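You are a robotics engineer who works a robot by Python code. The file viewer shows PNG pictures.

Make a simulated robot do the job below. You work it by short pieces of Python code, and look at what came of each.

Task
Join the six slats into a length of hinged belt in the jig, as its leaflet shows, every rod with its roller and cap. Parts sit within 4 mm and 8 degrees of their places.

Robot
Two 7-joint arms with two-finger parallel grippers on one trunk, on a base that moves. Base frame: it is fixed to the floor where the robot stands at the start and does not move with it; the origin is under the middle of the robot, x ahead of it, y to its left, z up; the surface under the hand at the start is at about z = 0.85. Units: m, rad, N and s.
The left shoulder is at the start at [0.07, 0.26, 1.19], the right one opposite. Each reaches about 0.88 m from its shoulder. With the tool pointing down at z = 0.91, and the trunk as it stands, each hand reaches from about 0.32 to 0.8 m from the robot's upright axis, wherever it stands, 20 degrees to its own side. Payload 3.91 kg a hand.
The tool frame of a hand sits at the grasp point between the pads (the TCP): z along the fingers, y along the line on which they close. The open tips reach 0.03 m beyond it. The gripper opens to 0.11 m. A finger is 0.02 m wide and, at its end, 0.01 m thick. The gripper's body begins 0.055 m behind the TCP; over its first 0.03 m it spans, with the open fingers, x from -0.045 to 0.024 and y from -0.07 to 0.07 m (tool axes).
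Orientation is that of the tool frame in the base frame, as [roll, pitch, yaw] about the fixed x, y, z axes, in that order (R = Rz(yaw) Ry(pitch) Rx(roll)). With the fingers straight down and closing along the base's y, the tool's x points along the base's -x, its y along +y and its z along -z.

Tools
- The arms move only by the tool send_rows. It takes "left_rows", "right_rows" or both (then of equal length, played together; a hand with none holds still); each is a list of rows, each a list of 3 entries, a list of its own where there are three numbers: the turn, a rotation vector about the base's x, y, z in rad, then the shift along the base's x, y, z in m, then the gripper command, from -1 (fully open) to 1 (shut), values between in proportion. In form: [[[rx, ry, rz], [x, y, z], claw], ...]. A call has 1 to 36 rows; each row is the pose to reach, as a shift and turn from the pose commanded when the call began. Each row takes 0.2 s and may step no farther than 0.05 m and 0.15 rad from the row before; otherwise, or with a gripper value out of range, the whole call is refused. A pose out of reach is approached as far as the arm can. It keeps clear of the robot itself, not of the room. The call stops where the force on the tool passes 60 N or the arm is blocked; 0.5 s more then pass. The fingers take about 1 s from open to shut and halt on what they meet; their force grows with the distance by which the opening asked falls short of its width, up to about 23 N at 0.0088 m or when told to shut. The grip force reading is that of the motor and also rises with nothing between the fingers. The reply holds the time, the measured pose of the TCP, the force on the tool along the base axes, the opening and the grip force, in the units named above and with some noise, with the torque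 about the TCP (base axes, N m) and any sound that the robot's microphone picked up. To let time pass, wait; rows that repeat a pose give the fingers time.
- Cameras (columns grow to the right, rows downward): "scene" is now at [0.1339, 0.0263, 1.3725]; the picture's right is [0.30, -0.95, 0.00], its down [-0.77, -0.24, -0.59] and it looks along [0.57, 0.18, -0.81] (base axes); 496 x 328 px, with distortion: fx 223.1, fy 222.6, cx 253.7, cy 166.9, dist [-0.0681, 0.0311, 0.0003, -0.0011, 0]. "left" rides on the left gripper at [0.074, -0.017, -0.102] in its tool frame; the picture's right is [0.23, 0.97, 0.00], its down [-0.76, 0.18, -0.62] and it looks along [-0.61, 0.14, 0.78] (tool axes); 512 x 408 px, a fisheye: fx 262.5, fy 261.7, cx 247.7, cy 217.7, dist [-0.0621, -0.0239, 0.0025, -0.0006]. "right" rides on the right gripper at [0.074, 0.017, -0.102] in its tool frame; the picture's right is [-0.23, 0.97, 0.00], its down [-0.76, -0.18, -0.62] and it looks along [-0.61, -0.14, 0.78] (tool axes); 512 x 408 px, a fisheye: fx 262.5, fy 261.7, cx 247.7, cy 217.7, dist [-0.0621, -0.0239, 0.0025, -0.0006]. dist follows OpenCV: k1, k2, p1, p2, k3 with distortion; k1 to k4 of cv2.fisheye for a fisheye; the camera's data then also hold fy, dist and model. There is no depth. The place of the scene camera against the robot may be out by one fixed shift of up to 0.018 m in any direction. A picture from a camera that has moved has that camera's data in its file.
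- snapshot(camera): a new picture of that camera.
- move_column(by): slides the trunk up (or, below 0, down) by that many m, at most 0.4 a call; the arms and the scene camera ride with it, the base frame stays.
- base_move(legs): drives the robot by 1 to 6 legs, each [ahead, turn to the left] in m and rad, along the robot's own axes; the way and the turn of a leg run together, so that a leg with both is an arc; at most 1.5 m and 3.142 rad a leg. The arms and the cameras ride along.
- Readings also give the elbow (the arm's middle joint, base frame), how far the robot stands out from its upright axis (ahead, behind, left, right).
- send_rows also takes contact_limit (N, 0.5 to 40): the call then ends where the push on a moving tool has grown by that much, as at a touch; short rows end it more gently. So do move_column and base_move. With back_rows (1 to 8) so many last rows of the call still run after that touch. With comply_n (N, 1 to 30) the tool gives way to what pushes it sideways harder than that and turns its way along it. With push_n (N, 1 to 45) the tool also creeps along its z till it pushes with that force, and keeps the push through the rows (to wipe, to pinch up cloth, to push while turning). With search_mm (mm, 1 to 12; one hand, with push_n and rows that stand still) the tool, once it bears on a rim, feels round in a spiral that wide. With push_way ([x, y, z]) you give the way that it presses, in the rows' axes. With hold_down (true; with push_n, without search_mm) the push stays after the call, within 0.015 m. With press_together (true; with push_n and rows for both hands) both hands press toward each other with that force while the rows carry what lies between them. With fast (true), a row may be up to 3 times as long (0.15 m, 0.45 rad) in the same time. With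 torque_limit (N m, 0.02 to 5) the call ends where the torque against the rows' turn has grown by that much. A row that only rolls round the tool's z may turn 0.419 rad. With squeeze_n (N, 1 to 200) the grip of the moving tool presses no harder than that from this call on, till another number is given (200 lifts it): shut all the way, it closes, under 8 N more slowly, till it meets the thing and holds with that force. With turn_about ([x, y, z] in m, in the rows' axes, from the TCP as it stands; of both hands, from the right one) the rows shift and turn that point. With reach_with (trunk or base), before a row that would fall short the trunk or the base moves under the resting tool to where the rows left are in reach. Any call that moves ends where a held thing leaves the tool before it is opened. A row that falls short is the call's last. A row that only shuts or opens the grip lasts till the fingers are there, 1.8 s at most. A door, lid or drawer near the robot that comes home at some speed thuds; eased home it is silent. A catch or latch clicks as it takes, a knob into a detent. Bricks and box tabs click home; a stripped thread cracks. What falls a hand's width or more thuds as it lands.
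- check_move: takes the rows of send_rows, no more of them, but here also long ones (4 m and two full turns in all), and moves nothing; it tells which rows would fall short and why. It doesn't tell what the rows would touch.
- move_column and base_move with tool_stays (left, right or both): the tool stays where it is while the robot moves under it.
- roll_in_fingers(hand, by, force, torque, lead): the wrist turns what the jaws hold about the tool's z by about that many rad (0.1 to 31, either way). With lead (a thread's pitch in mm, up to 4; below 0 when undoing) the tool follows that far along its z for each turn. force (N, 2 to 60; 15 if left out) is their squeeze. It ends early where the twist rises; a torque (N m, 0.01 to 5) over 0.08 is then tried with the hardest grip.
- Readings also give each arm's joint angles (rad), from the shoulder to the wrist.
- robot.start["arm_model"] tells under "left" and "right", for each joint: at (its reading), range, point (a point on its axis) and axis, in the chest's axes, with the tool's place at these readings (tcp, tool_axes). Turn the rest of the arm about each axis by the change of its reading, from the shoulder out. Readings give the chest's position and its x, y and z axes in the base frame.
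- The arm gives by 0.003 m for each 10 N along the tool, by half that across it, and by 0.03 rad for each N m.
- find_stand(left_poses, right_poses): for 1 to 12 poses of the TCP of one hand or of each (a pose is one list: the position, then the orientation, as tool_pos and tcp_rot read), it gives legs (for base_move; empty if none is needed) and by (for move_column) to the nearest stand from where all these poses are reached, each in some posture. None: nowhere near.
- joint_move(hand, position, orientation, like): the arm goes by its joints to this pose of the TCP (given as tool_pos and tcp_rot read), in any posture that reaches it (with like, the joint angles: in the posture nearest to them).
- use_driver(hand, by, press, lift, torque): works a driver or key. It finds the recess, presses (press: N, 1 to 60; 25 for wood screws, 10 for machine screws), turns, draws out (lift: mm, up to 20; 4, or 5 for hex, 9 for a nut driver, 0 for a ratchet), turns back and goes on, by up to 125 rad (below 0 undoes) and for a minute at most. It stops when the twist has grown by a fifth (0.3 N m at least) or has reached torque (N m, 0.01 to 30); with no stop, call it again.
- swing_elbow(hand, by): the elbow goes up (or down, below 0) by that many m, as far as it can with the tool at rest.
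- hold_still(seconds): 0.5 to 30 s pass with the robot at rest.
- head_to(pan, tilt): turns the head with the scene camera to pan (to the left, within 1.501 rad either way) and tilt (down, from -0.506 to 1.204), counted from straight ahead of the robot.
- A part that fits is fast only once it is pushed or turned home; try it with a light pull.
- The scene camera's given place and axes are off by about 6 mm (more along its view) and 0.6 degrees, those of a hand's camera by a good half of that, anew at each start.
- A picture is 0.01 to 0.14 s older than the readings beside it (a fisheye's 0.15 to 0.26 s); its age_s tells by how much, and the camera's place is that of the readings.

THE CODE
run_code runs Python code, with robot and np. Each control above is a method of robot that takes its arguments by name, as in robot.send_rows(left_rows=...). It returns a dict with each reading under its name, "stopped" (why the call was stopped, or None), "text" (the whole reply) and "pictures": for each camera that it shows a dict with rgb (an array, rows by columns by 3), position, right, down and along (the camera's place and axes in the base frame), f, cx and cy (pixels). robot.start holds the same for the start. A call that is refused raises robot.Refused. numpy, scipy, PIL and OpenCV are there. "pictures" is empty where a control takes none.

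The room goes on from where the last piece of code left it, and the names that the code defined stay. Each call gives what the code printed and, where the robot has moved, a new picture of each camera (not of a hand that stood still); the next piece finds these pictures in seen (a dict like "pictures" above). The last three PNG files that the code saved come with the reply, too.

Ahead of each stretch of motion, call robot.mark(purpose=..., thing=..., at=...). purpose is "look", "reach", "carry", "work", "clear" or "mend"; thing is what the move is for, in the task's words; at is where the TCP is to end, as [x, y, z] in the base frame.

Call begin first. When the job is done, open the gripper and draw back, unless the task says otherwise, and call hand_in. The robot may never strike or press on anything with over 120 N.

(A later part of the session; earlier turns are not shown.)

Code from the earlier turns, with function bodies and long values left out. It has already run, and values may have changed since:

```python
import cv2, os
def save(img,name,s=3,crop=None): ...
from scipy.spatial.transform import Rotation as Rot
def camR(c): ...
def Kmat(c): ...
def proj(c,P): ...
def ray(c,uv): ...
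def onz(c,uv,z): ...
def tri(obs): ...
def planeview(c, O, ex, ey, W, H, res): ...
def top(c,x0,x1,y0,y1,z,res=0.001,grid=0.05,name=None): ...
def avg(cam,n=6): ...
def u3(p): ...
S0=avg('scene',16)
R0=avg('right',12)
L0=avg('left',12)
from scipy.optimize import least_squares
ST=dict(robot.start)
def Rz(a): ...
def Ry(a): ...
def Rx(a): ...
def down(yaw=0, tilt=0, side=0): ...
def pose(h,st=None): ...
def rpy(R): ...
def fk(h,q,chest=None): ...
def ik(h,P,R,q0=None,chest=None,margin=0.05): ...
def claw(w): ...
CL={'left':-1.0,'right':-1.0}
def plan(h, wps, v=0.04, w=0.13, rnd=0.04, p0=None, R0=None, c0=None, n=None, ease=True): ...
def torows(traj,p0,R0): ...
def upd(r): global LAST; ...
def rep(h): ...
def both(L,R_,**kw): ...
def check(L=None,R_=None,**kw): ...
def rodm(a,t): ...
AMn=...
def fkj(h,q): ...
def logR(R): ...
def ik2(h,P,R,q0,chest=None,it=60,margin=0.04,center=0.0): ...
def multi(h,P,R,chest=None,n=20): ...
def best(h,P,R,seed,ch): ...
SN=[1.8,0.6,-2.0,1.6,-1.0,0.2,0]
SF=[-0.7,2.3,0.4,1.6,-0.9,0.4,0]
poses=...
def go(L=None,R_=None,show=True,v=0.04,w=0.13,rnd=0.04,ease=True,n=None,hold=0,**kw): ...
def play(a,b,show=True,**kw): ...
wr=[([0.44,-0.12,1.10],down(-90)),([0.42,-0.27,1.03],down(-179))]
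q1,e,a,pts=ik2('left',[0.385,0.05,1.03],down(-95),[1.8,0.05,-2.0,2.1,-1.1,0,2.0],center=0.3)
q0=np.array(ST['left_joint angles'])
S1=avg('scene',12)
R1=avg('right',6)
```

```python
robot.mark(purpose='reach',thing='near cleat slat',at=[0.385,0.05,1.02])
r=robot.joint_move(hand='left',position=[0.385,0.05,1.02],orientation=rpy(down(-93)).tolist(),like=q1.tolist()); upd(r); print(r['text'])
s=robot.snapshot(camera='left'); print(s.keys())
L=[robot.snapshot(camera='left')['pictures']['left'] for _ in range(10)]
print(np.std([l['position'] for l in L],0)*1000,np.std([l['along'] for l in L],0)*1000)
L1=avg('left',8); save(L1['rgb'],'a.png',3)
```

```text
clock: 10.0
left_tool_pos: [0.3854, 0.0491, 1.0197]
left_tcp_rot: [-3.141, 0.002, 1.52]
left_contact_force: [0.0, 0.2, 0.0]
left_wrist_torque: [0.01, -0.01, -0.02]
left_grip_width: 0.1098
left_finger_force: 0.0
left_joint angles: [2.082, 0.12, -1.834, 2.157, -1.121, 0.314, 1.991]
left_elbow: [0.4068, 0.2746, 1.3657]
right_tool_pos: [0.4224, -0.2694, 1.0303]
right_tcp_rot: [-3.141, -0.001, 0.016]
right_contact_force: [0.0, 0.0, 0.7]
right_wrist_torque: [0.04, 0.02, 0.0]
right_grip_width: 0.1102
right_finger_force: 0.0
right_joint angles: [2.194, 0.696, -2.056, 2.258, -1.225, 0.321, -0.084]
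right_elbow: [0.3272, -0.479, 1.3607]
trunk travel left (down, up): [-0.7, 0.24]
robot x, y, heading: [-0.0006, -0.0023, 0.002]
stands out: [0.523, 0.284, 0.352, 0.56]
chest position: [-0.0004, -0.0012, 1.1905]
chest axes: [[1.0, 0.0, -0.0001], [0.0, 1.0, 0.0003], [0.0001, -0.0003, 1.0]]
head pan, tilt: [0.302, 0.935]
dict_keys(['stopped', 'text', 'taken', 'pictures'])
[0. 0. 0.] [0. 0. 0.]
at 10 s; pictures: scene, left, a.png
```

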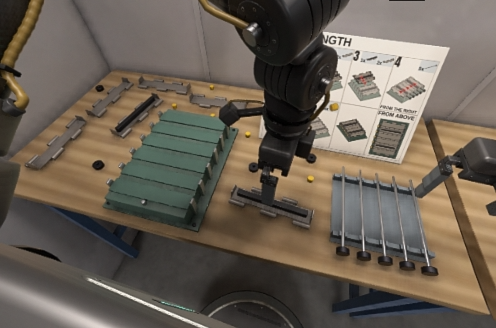

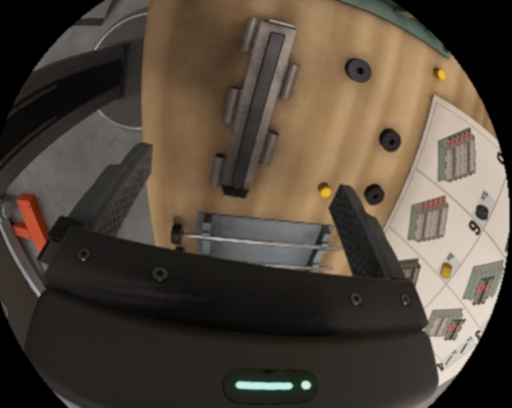

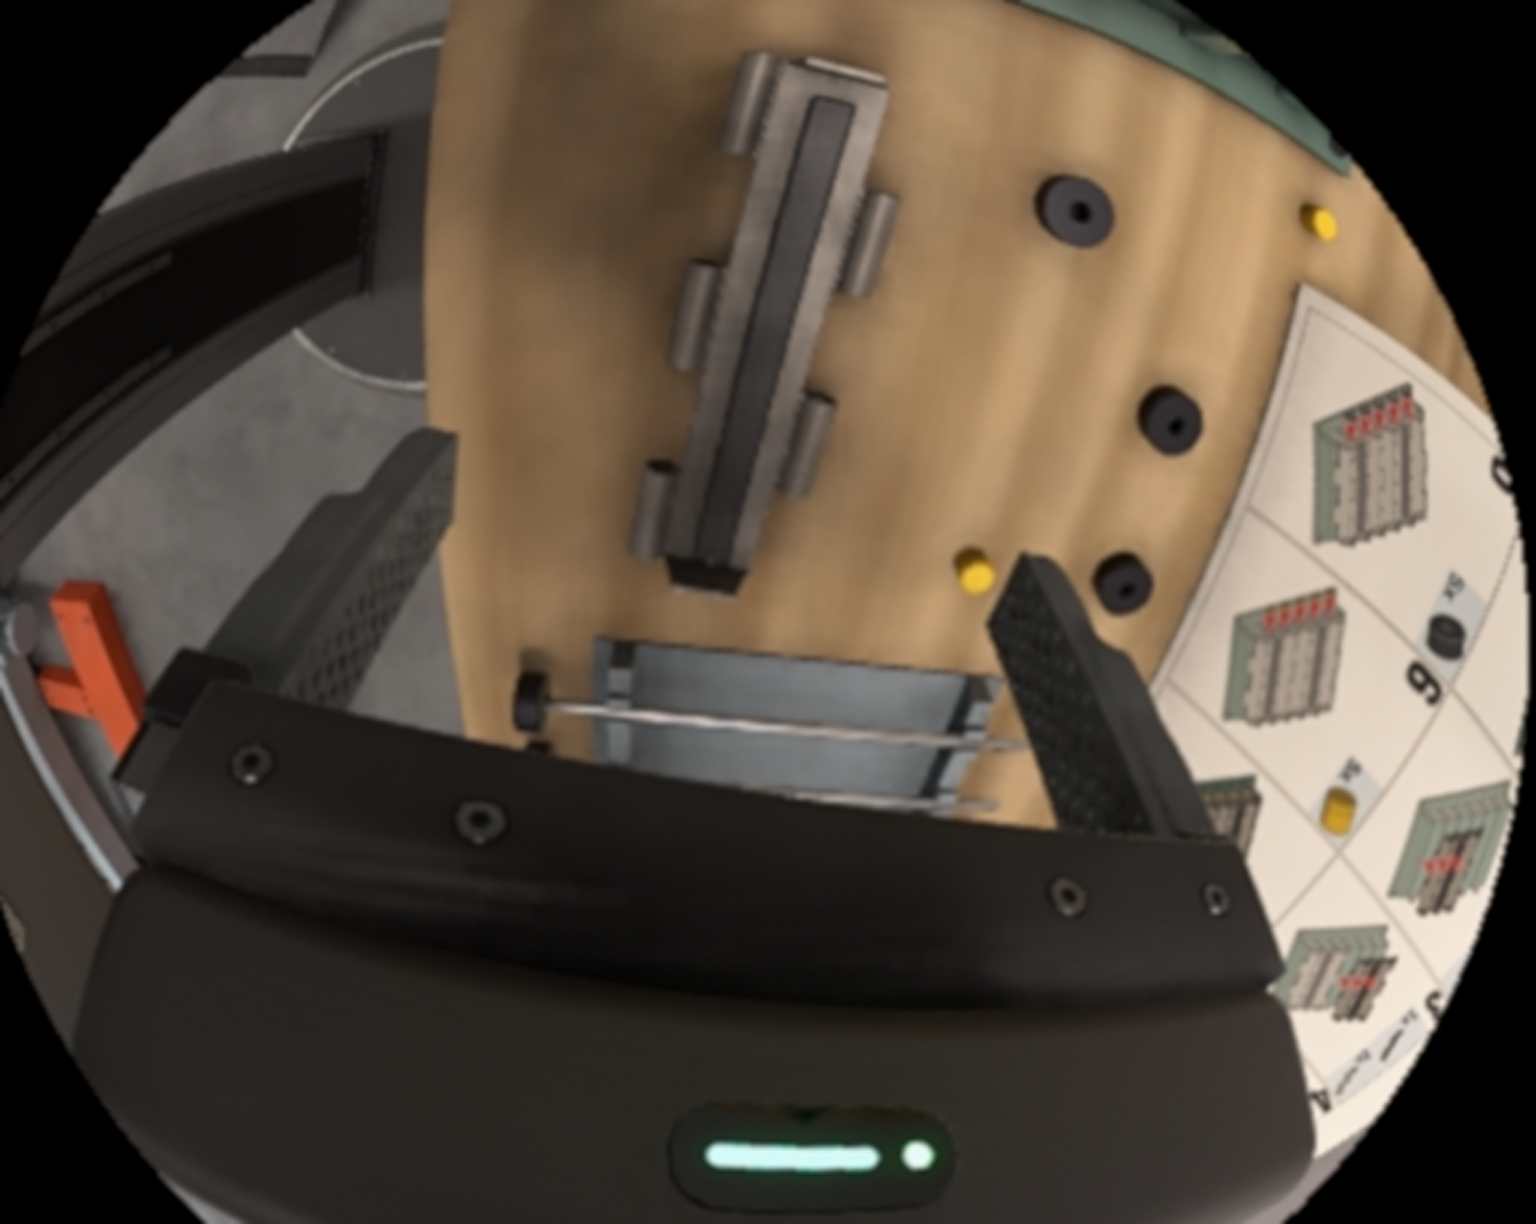

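```python
from scipy import ndimage as ndi
PICS={}
def reg(name,c,cam): c['cam']=cam; c['name']=name; PICS[name]=c; return c
for n_,c_,k_ in (('S0',S0,'scene'),('R0',R0,'right'),('L0',L0,'left'),('R1',R1,'right'),('L1',L1,'left')): reg(n_,c_,k_)
CAL={'left':np.zeros(6),'right':np.zeros(6),'scene':np.zeros(6)}
def cc(c,cal=None):
    d=CAL[c['cam']] if cal is None else cal[c['cam']]
    R=camR(c); o=dict(c)
    o['position']=c['position']+(R@d[:3] if c['cam']!='scene' else d[:3]); R2=R@Rot.from_rotvec(d[3:]).as_matrix()
    o['right'],o['down'],o['along']=R2.T; return o
def blob(c,uv,kind,rad):
    im=c['rgb'].astype(float); u,v=uv; r=int(rad*1.9+5)
    x0,y0=max(0,int(u)-r),max(0,int(v)-r); sub=im[y0:int(v)+r+1,x0:int(u)+r+1]
    if sub.size==0: return None
    if kind=='cap':
        s=(sub[...,1]-sub[...,2])/(sub[...,1]+sub[...,2]+10); bg=np.median(s); hi=np.percentile(s,99.5); wgt=(s-bg)/(hi-bg)
        if hi-bg<0.12: return None
        wgt=np.clip((wgt-0.3)/0.3,0,1)
    else:
        s=sub[...,0]-sub[...,2]; bg=np.percentile(s,70); lo=np.percentile(s,1); wgt=np.clip(((bg-s)/(bg-lo)-0.4)/0.3,0,1)
    lab,n=ndi.label(wgt>0)
    if n==0: return None
    yy,xx=np.mgrid[:sub.shape[0],:sub.shape[1]]
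    best_=None
    for i in range(1,n+1):
        m=ndi.binary_fill_holes(lab==i); w_=np.where(m&(lab!=i),1,wgt*(lab==i))
        if w_.sum()<rad*rad*0.8: continue
        cu,cv=(w_*xx).sum()/w_.sum()+x0,(w_*yy).sum()/w_.sum()+y0
        d=np.hypot(cu-u,cv-v); edge=m[0].any() or m[-1].any() or m[:,0].any() or m[:,-1].any()
        if not edge and (best_ is None or d<best_[0]): best_=(d,np.array([cu,cv]),np.sqrt(w_.sum()/np.pi))
    return best_
FEAT={'r1':[0.482,0.123,0.856],'r2':[0.55,0.057,0.856],'r3':[0.562,-0.021,0.856],'r4':[0.355,0.542,0.856],'c1':[0.491,-0.032,0.857],'c2':[0.597,0.18,0.857],'c3':[0.636,0.315,0.857],'c4':[0.653,0.463,0.857],'c5':[0.782,0.385,0.857]}
FEAT={k:np.array(v) for k,v in FEAT.items()}
OBS={}
man={'S0':{'r1':(761,501),'r2':(849,464),'r3':(934,474),'r4':(294,494),'c1':(932,537),'c2':(744,402),'c4':(523,317),'c5':(635,260)},
'R0':{'r1':(904,299),'r2':(805,436),'r3':(672,484),'c1':(618,377),'c3':(1209,504),'c4':(1350,494)},
'L0':{'r1':(183,362),'r2':(133,443),'r3':(83,455),'r4':(838,235),'c1':(70,379),'c2':(241,510),'c4':(606,637)},
'R1':{'r1':(54,488),'r2':(66,349),'r3':(135,258),'c1':(176,373)},
'L1':{'r1':(1075,211),'r2':(1170,421),'r3':(1123,583),'c1':(976,571),'c2':(1320,221)}}
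for pn,d in man.items():
    c=PICS[pn]
    for f,p in d.items():
        rad=(0.008 if f[0]=='c' else 0.014)/np.linalg.norm(FEAT[f]-c['position'])*c['f']
        b=blob(c,u3(p),'cap' if f[0]=='c' else 'rol',rad)
        if b: OBS[(pn,f)]=b[1]; print(pn,f,b[1].round(1),'d %.1f r %.1f / %.1f'%(b[0],b[2],rad))
def bundle(verbose=True,sig=0.3):
    names=sorted({f for _,f in OBS}); cams=['left','right','scene']
    x0=np.r_[np.concatenate([CAL[k] for k in cams]),np.concatenate([FEAT[f] for f in names])]
    byp={}
    for (pn,f),uv in OBS.items(): byp.setdefault(pn,[]).append((names.index(f),uv))
    pri=np.r_[[.003]*3,[.005]*3,[.003]*3,[.005]*3,[.015]*3,[.01]*3]
    def res(x):
        cal={k:x[6*i:6*i+6] for i,k in enumerate(cams)}; X=x[18:].reshape(-1,3); out=[]
        for pn,l in byp.items():
            out.append(((proj(cc(PICS[pn],cal),X[[i for i,_ in l]])-np.array([u for _,u in l]))/sig).ravel())
        out.append(x[:18]/pri)
        for pre in ('r','c','gl','gr'):
            z=np.array([X[i,2] for i,f in enumerate(names) if f[:-1]==pre])
            if len(z): out.append((z-z.mean())/0.0003)
        return np.concatenate(out)
    s=least_squares(res,x0,loss='soft_l1',f_scale=1.5,x_scale=0.001)
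    for i,k in enumerate(cams): CAL[k]=s.x[6*i:6*i+6]
    for i,f in enumerate(names): FEAT[f]=s.x[18+3*i:21+3*i]
    if verbose:
        sd=np.sqrt(np.diag(np.linalg.inv(s.jac.T@s.jac)))
        for i,k in enumerate(cams): print(k,(CAL[k][:3]*1000).round(1),np.degrees(CAL[k][3:]).round(2),'sd',(sd[6*i:6*i+3]*1000).round(1))
        for i,f in enumerate(names): print(f,FEAT[f],(sd[18+3*i:21+3*i]*1000).round(1))
        for pn,l in byp.items(): print(pn,{names[i]:tuple((proj(cc(PICS[pn]),FEAT[names[i]])-u).round(1).tolist()) for i,u in l})
bundle()
for h,c,st in (('left',L0,robot.start),('left',L1,ST),('right',R0,robot.start),('right',R1,ST)):
    p,R=pose(h,st); print(h,R.T@(c['position']-p),(R.T@camR(c)).ravel())
```

```text
S0 r1 [253.3 166.9] d 0.2 r 4.9 / 5.0
S0 r2 [282.8 154.3] d 0.1 r 4.5 / 4.7
S0 r3 [310.9 157.7] d 0.1 r 4.7 / 4.6
S0 r4 [ 97.7 164.7] d 0.4 r 5.1 / 4.1
S0 c1 [309.9 179. ] d 0.6 r 2.7 / 2.8
S0 c2 [247.4 134.9] d 1.2 r 1.9 / 2.5
S0 c4 [174.2 105.9] d 0.6 r 2.1 / 2.1
S0 c5 [211.4  87.3] d 0.9 r 1.9 / 2.0
R0 r1 [300.8  99.6] d 0.3 r 8.4 / 8.9
R0 r2 [267.9 145.2] d 0.2 r 8.0 / 8.5
R0 r3 [223.4 161.5] d 0.6 r 7.8 / 8.2
R0 c1 [205.7 125. ] d 0.3 r 5.3 / 5.0
R0 c3 [402.  167.6] d 0.7 r 3.8 / 3.9
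R0 c4 [449.3 164.3] d 0.4 r 3.2 / 3.4
L0 r1 [ 61.  120.7] d 0.5 r 5.4 / 6.4
L0 r2 [ 44.1 147.9] d 0.6 r 4.5 / 5.7
L0 r3 [ 27.1 151.2] d 0.2 r 4.0 / 5.2
L0 r4 [279.  78.] d 0.0 r 8.4 / 8.6
L0 c1 [ 23.1 125.8] d 0.3 r 2.8 / 3.1
L0 c2 [ 80.3 169.3] d 0.5 r 3.4 / 3.6
L0 c4 [201.9 211.8] d 0.3 r 3.9 / 3.9
R1 r1 [ 17.3 162.9] d 0.7 r 5.0 / 7.5
R1 r2 [ 21.6 116.2] d 0.2 r 5.9 / 8.3
R1 r3 [44.5 85.7] d 0.2 r 7.5 / 9.5
R1 c1 [ 59.4 123.3] d 1.3 r 4.9 / 5.6
L1 r1 [357.8  69.8] d 0.3 r 12.4 / 12.8
L1 r2 [389.6 139.7] d 0.3 r 10.7 / 11.2
L1 r3 [373.9 194.2] d 0.2 r 9.7 / 10.3
L1 c1 [324.4 190. ] d 0.6 r 6.5 / 6.4
L1 c2 [438.8  73.4] d 0.8 r 5.2 / 6.0
left [0.6 2.5 4.7] [-0.27 -0.11 -0.01] sd [1.  2.  2.2]
right [ 4.5  3.4 -0.2] [-0.19 -0.36  0.53] sd [1.4 2.3 2.2]
scene [  6.   -3.8 -27. ] [ 0.12  0.42 -0.3 ] sd [3.5 4.1 3.9]
c1 [ 0.4934 -0.0281  0.8576] [0.5 0.6 2.7]
c2 [0.5987 0.1797 0.8578] [0.8 0.9 2.8]
c3 [0.6434 0.3162 0.8577] [1.4 1.4 2.8]
c4 [0.6532 0.4637 0.8577] [1.3 0.9 2.8]
c5 [0.7923 0.3858 0.8577] [3.2 2.1 2.8]
r1 [0.4862 0.1268 0.8561] [0.6 0.7 2.7]
r2 [0.5541 0.0597 0.8562] [0.6 0.8 2.7]
r3 [ 0.5658 -0.0196  0.8562] [0.7 0.7 2.8]
r4 [0.3618 0.5427 0.8562] [0.9 0.7 2.8]
S0 {'r1': (-0.1, 0.1), 'r2': (-0.1, 0.2), 'r3': (-0.1, 0.3), 'r4': (0.0, 0.1), 'c1': (0.1, -0.2), 'c2': (0.2, -0.6), 'c4': (0.0, -0.0), 'c5': (-0.0, 0.0)}
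R0 {'r1': (-0.2, 0.1), 'r2': (-0.0, 0.0), 'r3': (0.1, -0.1), 'c1': (0.2, -0.1), 'c3': (0.0, -0.0), 'c4': (-0.0, 0.1)}
L0 {'r1': (-0.1, 0.1), 'r2': (-0.1, -0.0), 'r3': (-0.2, -0.2), 'r4': (0.0, 0.0), 'c1': (-0.0, -0.1), 'c2': (0.3, 0.0), 'c4': (0.1, -0.1)}
R1 {'r1': (-0.2, 0.1), 'r2': (-0.1, -0.1), 'r3': (-0.0, -0.1), 'c1': (0.1, 0.1)}
L1 {'r1': (-0.0, -0.1), 'r2': (0.0, -0.0), 'r3': (0.1, 0.1), 'c1': (0.1, 0.2), 'c2': (-0.4, 0.0)}
left [ 0.0745 -0.0188 -0.1011] [ 0.226  -0.7618 -0.6071  0.9741  0.1782  0.1389  0.0024 -0.6228  0.7824]
left [ 0.0755 -0.0186 -0.1014] [ 0.2277 -0.7603 -0.6083  0.9737  0.1784  0.1416  0.0009 -0.6246  0.781 ]
right [ 0.0744  0.0181 -0.1019] [-0.2288 -0.7625 -0.6052  0.9735 -0.1785 -0.1431  0.0011 -0.6219  0.7831]
right [ 0.0722  0.0172 -0.1017] [-0.2297 -0.7607 -0.6071  0.9733 -0.181  -0.1414 -0.0023 -0.6234  0.7819]
at 10 s; pictures: none, as the robot has not moved
```

```python
c=robot.snapshot(camera='right')['pictures']['right']; print(c['position'],R1['position'],c['along'],R1['along'])
print(fk('right',ST['right_joint angles'])[0],ST['right_tool_pos']); print(fk('left',ST['left_joint angles'])[0],ST['left_tool_pos'])
top(cc(L1),0.33,0.44,-0.08,0.18,0.861,res=0.0002,grid=0.02,name='a.png')
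top(cc(R0),0.33,0.44,-0.08,0.18,0.861,res=0.0002,grid=0.02,name='b.png')
save(L1['rgb'],'c.png',7,(190,5,320,210))
```

```text
[ 0.4956 -0.2867  1.1319] [ 0.4948 -0.2855  1.1321] [-0.6086  0.133  -0.7823] [-0.6086  0.1322 -0.7824]
[ 0.4216 -0.2706  1.0301] [0.4224, -0.2694, 1.0303]
[0.3847 0.0487 1.0197] [0.3854, 0.0491, 1.0197]
at 10 s; pictures: a.png, b.png, c.png
```

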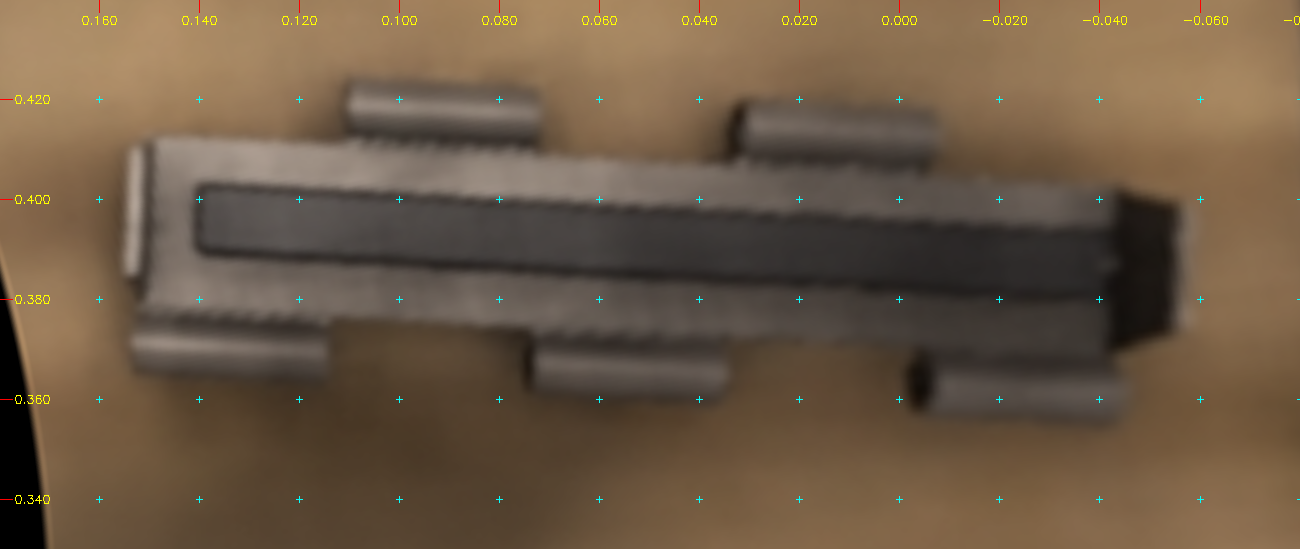

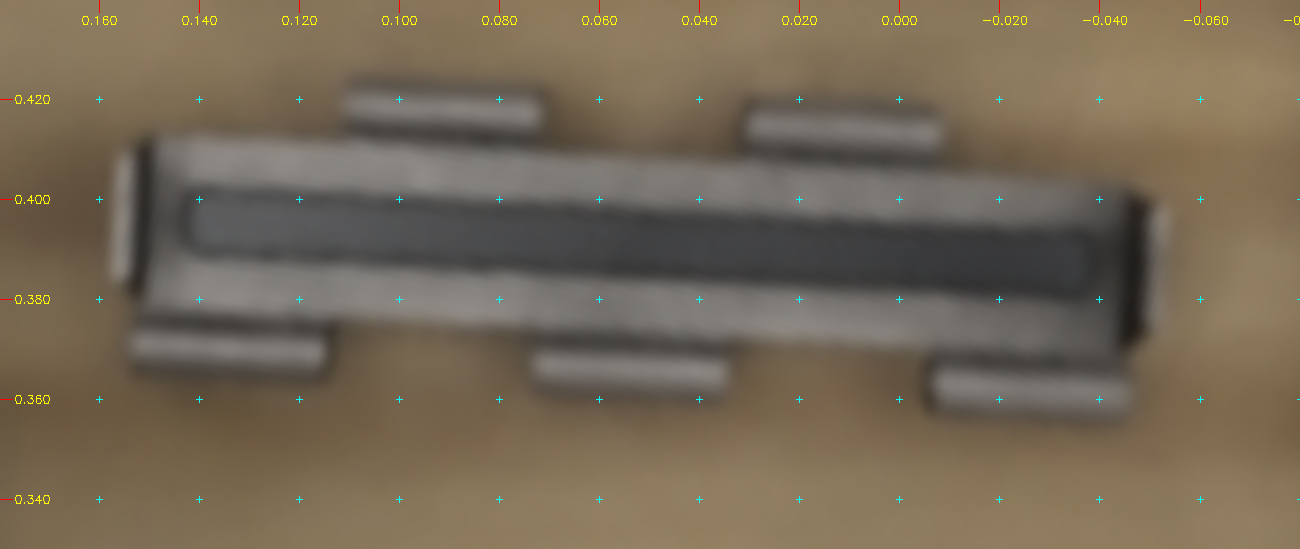

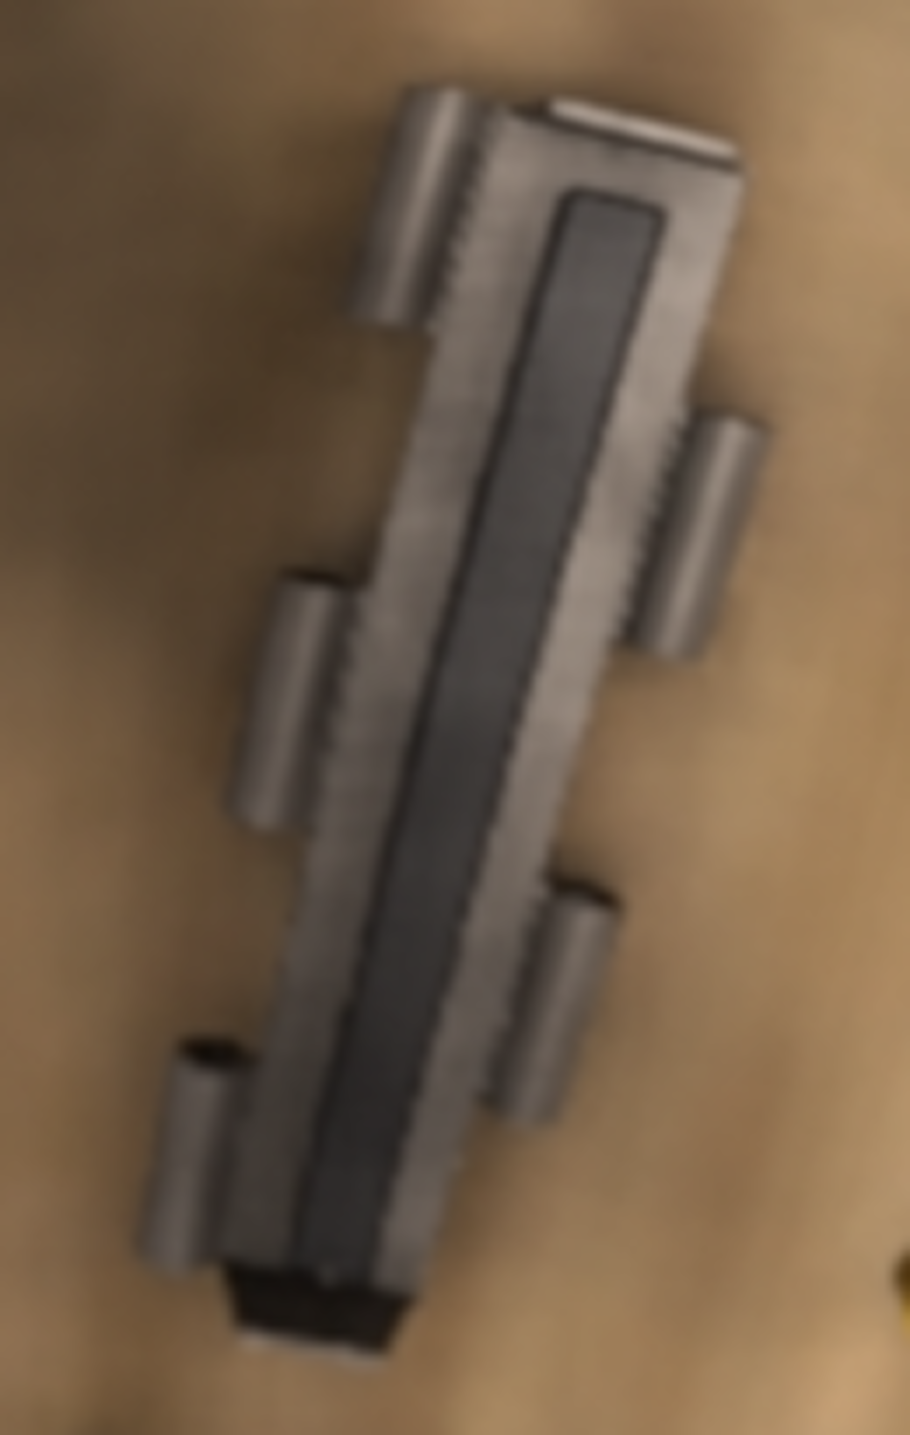

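```python
R2=reg('R2',avg('right',6),'right')
def shift(a,b,box):
    x0,y0,x1,y1=box; g=lambda c: cv2.cvtColor(c['rgb'][y0:y1,x0:x1],cv2.COLOR_RGB2GRAY).astype(np.float32)
    W=np.eye(2,3,dtype=np.float32); _,W=cv2.findTransformECC(g(a),g(b),W,cv2.MOTION_TRANSLATION); return W[:,2]
for box in ((80,10,290,120),(160,130,300,220),(400,30,490,150)):
    uv=np.array([(box[0]+box[2])/2,(box[1]+box[3])/2]); P=onz(R1,uv,0.87)
    print(shift(R1,R2,box),proj(R2,P)-uv)
print(s['text'])
```

```text
[-0.5893  0.7623] [-0.6134  0.9268]
[-0.3946  0.5917] [-0.5974  0.804 ]
[-0.4226 -0.1079] [-0.1078  0.6933]
taken
at 10 s; pictures: none, as the robot has not moved
```

```python
PAIRS={'left':[],'right':[]}
def look(h,name,n=6):
    c=reg(name,avg(h,n),h)
    if h!='scene':
        p,R=pose(h); PAIRS[h].append((R.T@(c['position']-p),R.T@camR(c))); c['tool_read']=(p,R)
    return c
for h,c,st in (('left',L0,robot.start),('left',L1,ST),('right',R0,robot.start),('right',R2,ST)):
    p,R=pose(h,st); PAIRS[h].append((R.T@(c['position']-p),R.T@camR(c)))
robot.mark(purpose='reach',thing='near cleat slat',at=[0.391,0.054,0.895])
go(L=[([0.3908,0.054,0.925],down(-92.7),claw(0.03))],v=0.025,hold=1)
L2=look('left','L2'); print(PAIRS['left'][-1][0])
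save(L2['rgb'],'a.png',3)
top(cc(L2),0.33,0.44,-0.08,0.18,0.861,res=0.0002,grid=0.02,name='b.png')
```

```text
t 11.6 rows 7 stopped: None
left joints allow a turn about the tool's z of: [4.887, -1.047]
left p [0.3905 0.0554 0.9263] rpy [179.9  -0.3  87.1] F [-0.4, 0.4, -0.6] T [0.02, -0.01, 0.0] w 0.0296 gf 0.0
   err mm [-0.3  1.4  1.3] deg [ 0.28 -0.16 -0.21] q [ 1.89  0.07 -1.98  2.13 -1.09  0.08  1.96] chest z 1.1903
[ 0.0747 -0.0187 -0.1008]
at 12 s; pictures: scene, left, a.png, b.png
```

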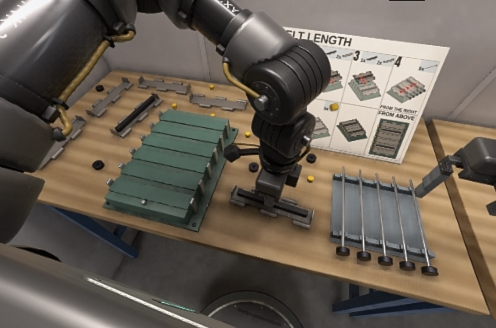

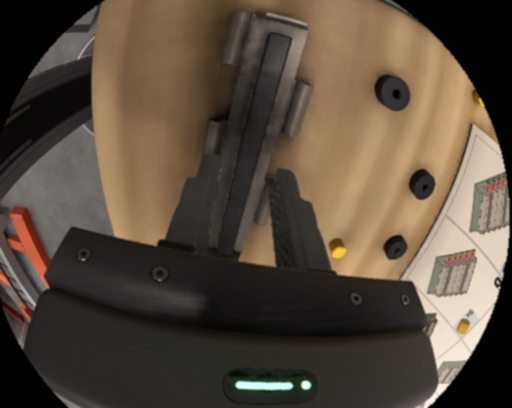

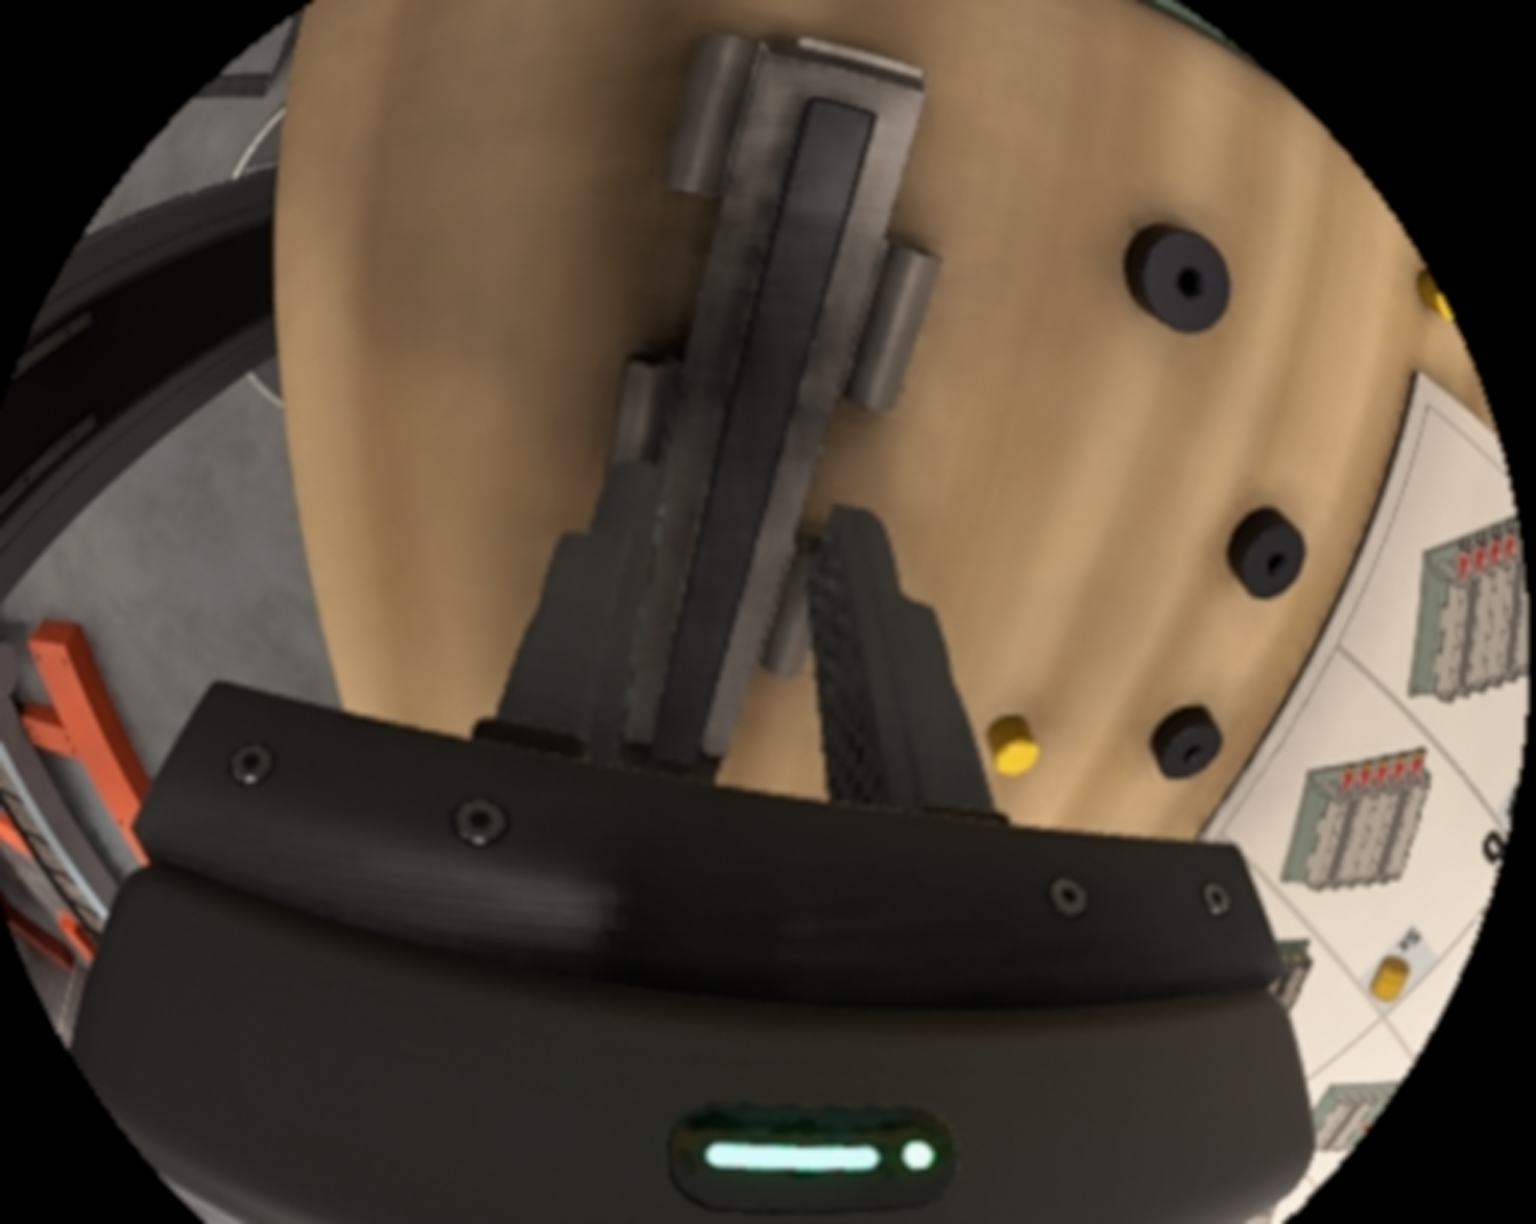

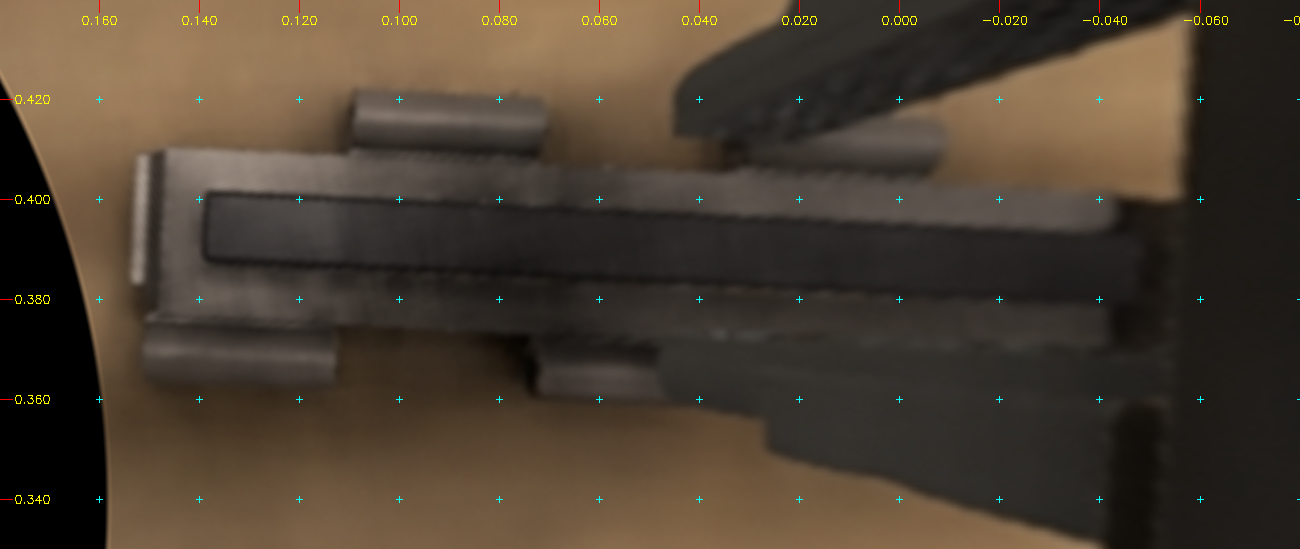

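```python
GONE=set()
def autoobs(pn,only=None,tol=4):
    c=cc(PICS[pn]); got=[]
    for f,P in FEAT.items():
        if f[0] not in 'rc' or f in GONE or (only and f not in only): continue
        uv=proj(c,P)
        if not(8<uv[0]<c['rgb'].shape[1]-8 and 8<uv[1]<c['rgb'].shape[0]-8): continue
        if c['cam']!='scene' and np.hypot(uv[0]-c['cx'],uv[1]-c['cy'])>243: continue
        rad=(0.008 if f[0]=='c' else 0.0135)/np.linalg.norm(P-c['position'])*c['f']
        b=blob(c,uv,'cap' if f[0]=='c' else 'rol',rad)
        if b and b[0]<tol and 0.8<b[2]/rad<1.2: OBS[(pn,f)]=b[1]; got.append((f,round(b[0],1)))
    print(pn,got)
autoobs('L2'); autoobs('R2',['r3','r2','r1']); bundle()
save(L2['rgb'],'a.png',9,(185,5,325,160))
im=np.clip((L2['rgb']/255.)**0.6*255,0,255).astype(np.uint8)
save(im,'b.png',9,(160,100,340,270))
save(R2['rgb'],'c.png',12,(0,150,120,275))
```

```text
L2 [('r2', np.float64(2.8)), ('r3', np.float64(1.9)), ('c1', np.float64(2.0))]
R2 [('r3', np.float64(0.6))]
left [1.3 1.7 3.9] [-0.45 -0.06 -0.04] sd [0.9 1.9 2. ]
right [ 5.1  2.  -0.6] [-0.42 -0.45  0.64] sd [1.4 2.3 2.2]
scene [  4.7  -3.2 -26.9] [ 0.2   0.5  -0.31] sd [3.6 4.2 3.8]
c1 [ 0.494  -0.0283  0.8567] [0.5 0.6 2.6]
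c2 [0.5999 0.1803 0.8569] [0.9 1.  2.6]
c3 [0.6451 0.3168 0.8568] [1.4 1.4 2.6]
c4 [0.6549 0.4648 0.8568] [1.4 0.9 2.6]
c5 [0.7944 0.3868 0.8568] [3.2 2.2 2.6]
r1 [0.4872 0.1273 0.8551] [0.6 0.8 2.5]
r2 [0.5551 0.0599 0.855 ] [0.7 0.8 2.5]
r3 [ 0.5666 -0.0198  0.8553] [0.7 0.7 2.5]
r4 [0.362  0.5438 0.8552] [0.9 0.7 2.6]
S0 {'r1': (-0.1, -0.0), 'r2': (-0.1, 0.2), 'r3': (-0.1, 0.3), 'r4': (0.0, 0.2), 'c1': (0.2, -0.2), 'c2': (0.2, -0.6), 'c4': (0.1, -0.1), 'c5': (0.0, 0.0)}
R0 {'r1': (-0.2, 0.2), 'r2': (0.0, 0.0), 'r3': (0.1, -0.1), 'c1': (0.0, 0.0), 'c3': (0.0, 0.0), 'c4': (0.0, -0.0)}
L0 {'r1': (0.1, 0.2), 'r2': (0.1, -0.1), 'r3': (-0.1, -0.3), 'r4': (0.0, 0.1), 'c1': (-0.0, -0.2), 'c2': (0.4, 0.1), 'c4': (0.0, -0.0)}
R1 {'r1': (-0.1, 0.1), 'r2': (-0.1, -0.0), 'r3': (-0.2, -0.0), 'c1': (0.1, 0.2)}
L1 {'r1': (-0.2, -0.1), 'r2': (-0.6, -0.2), 'r3': (-0.7, -0.1), 'c1': (-0.6, -0.0), 'c2': (-0.6, 0.1)}
L2 {'r2': (1.7, 0.6), 'r3': (0.7, 0.1), 'c1': (0.9, 0.1)}
R2 {'r3': (0.1, -0.4)}
at 12 s; pictures: a.png, b.png, c.png
```

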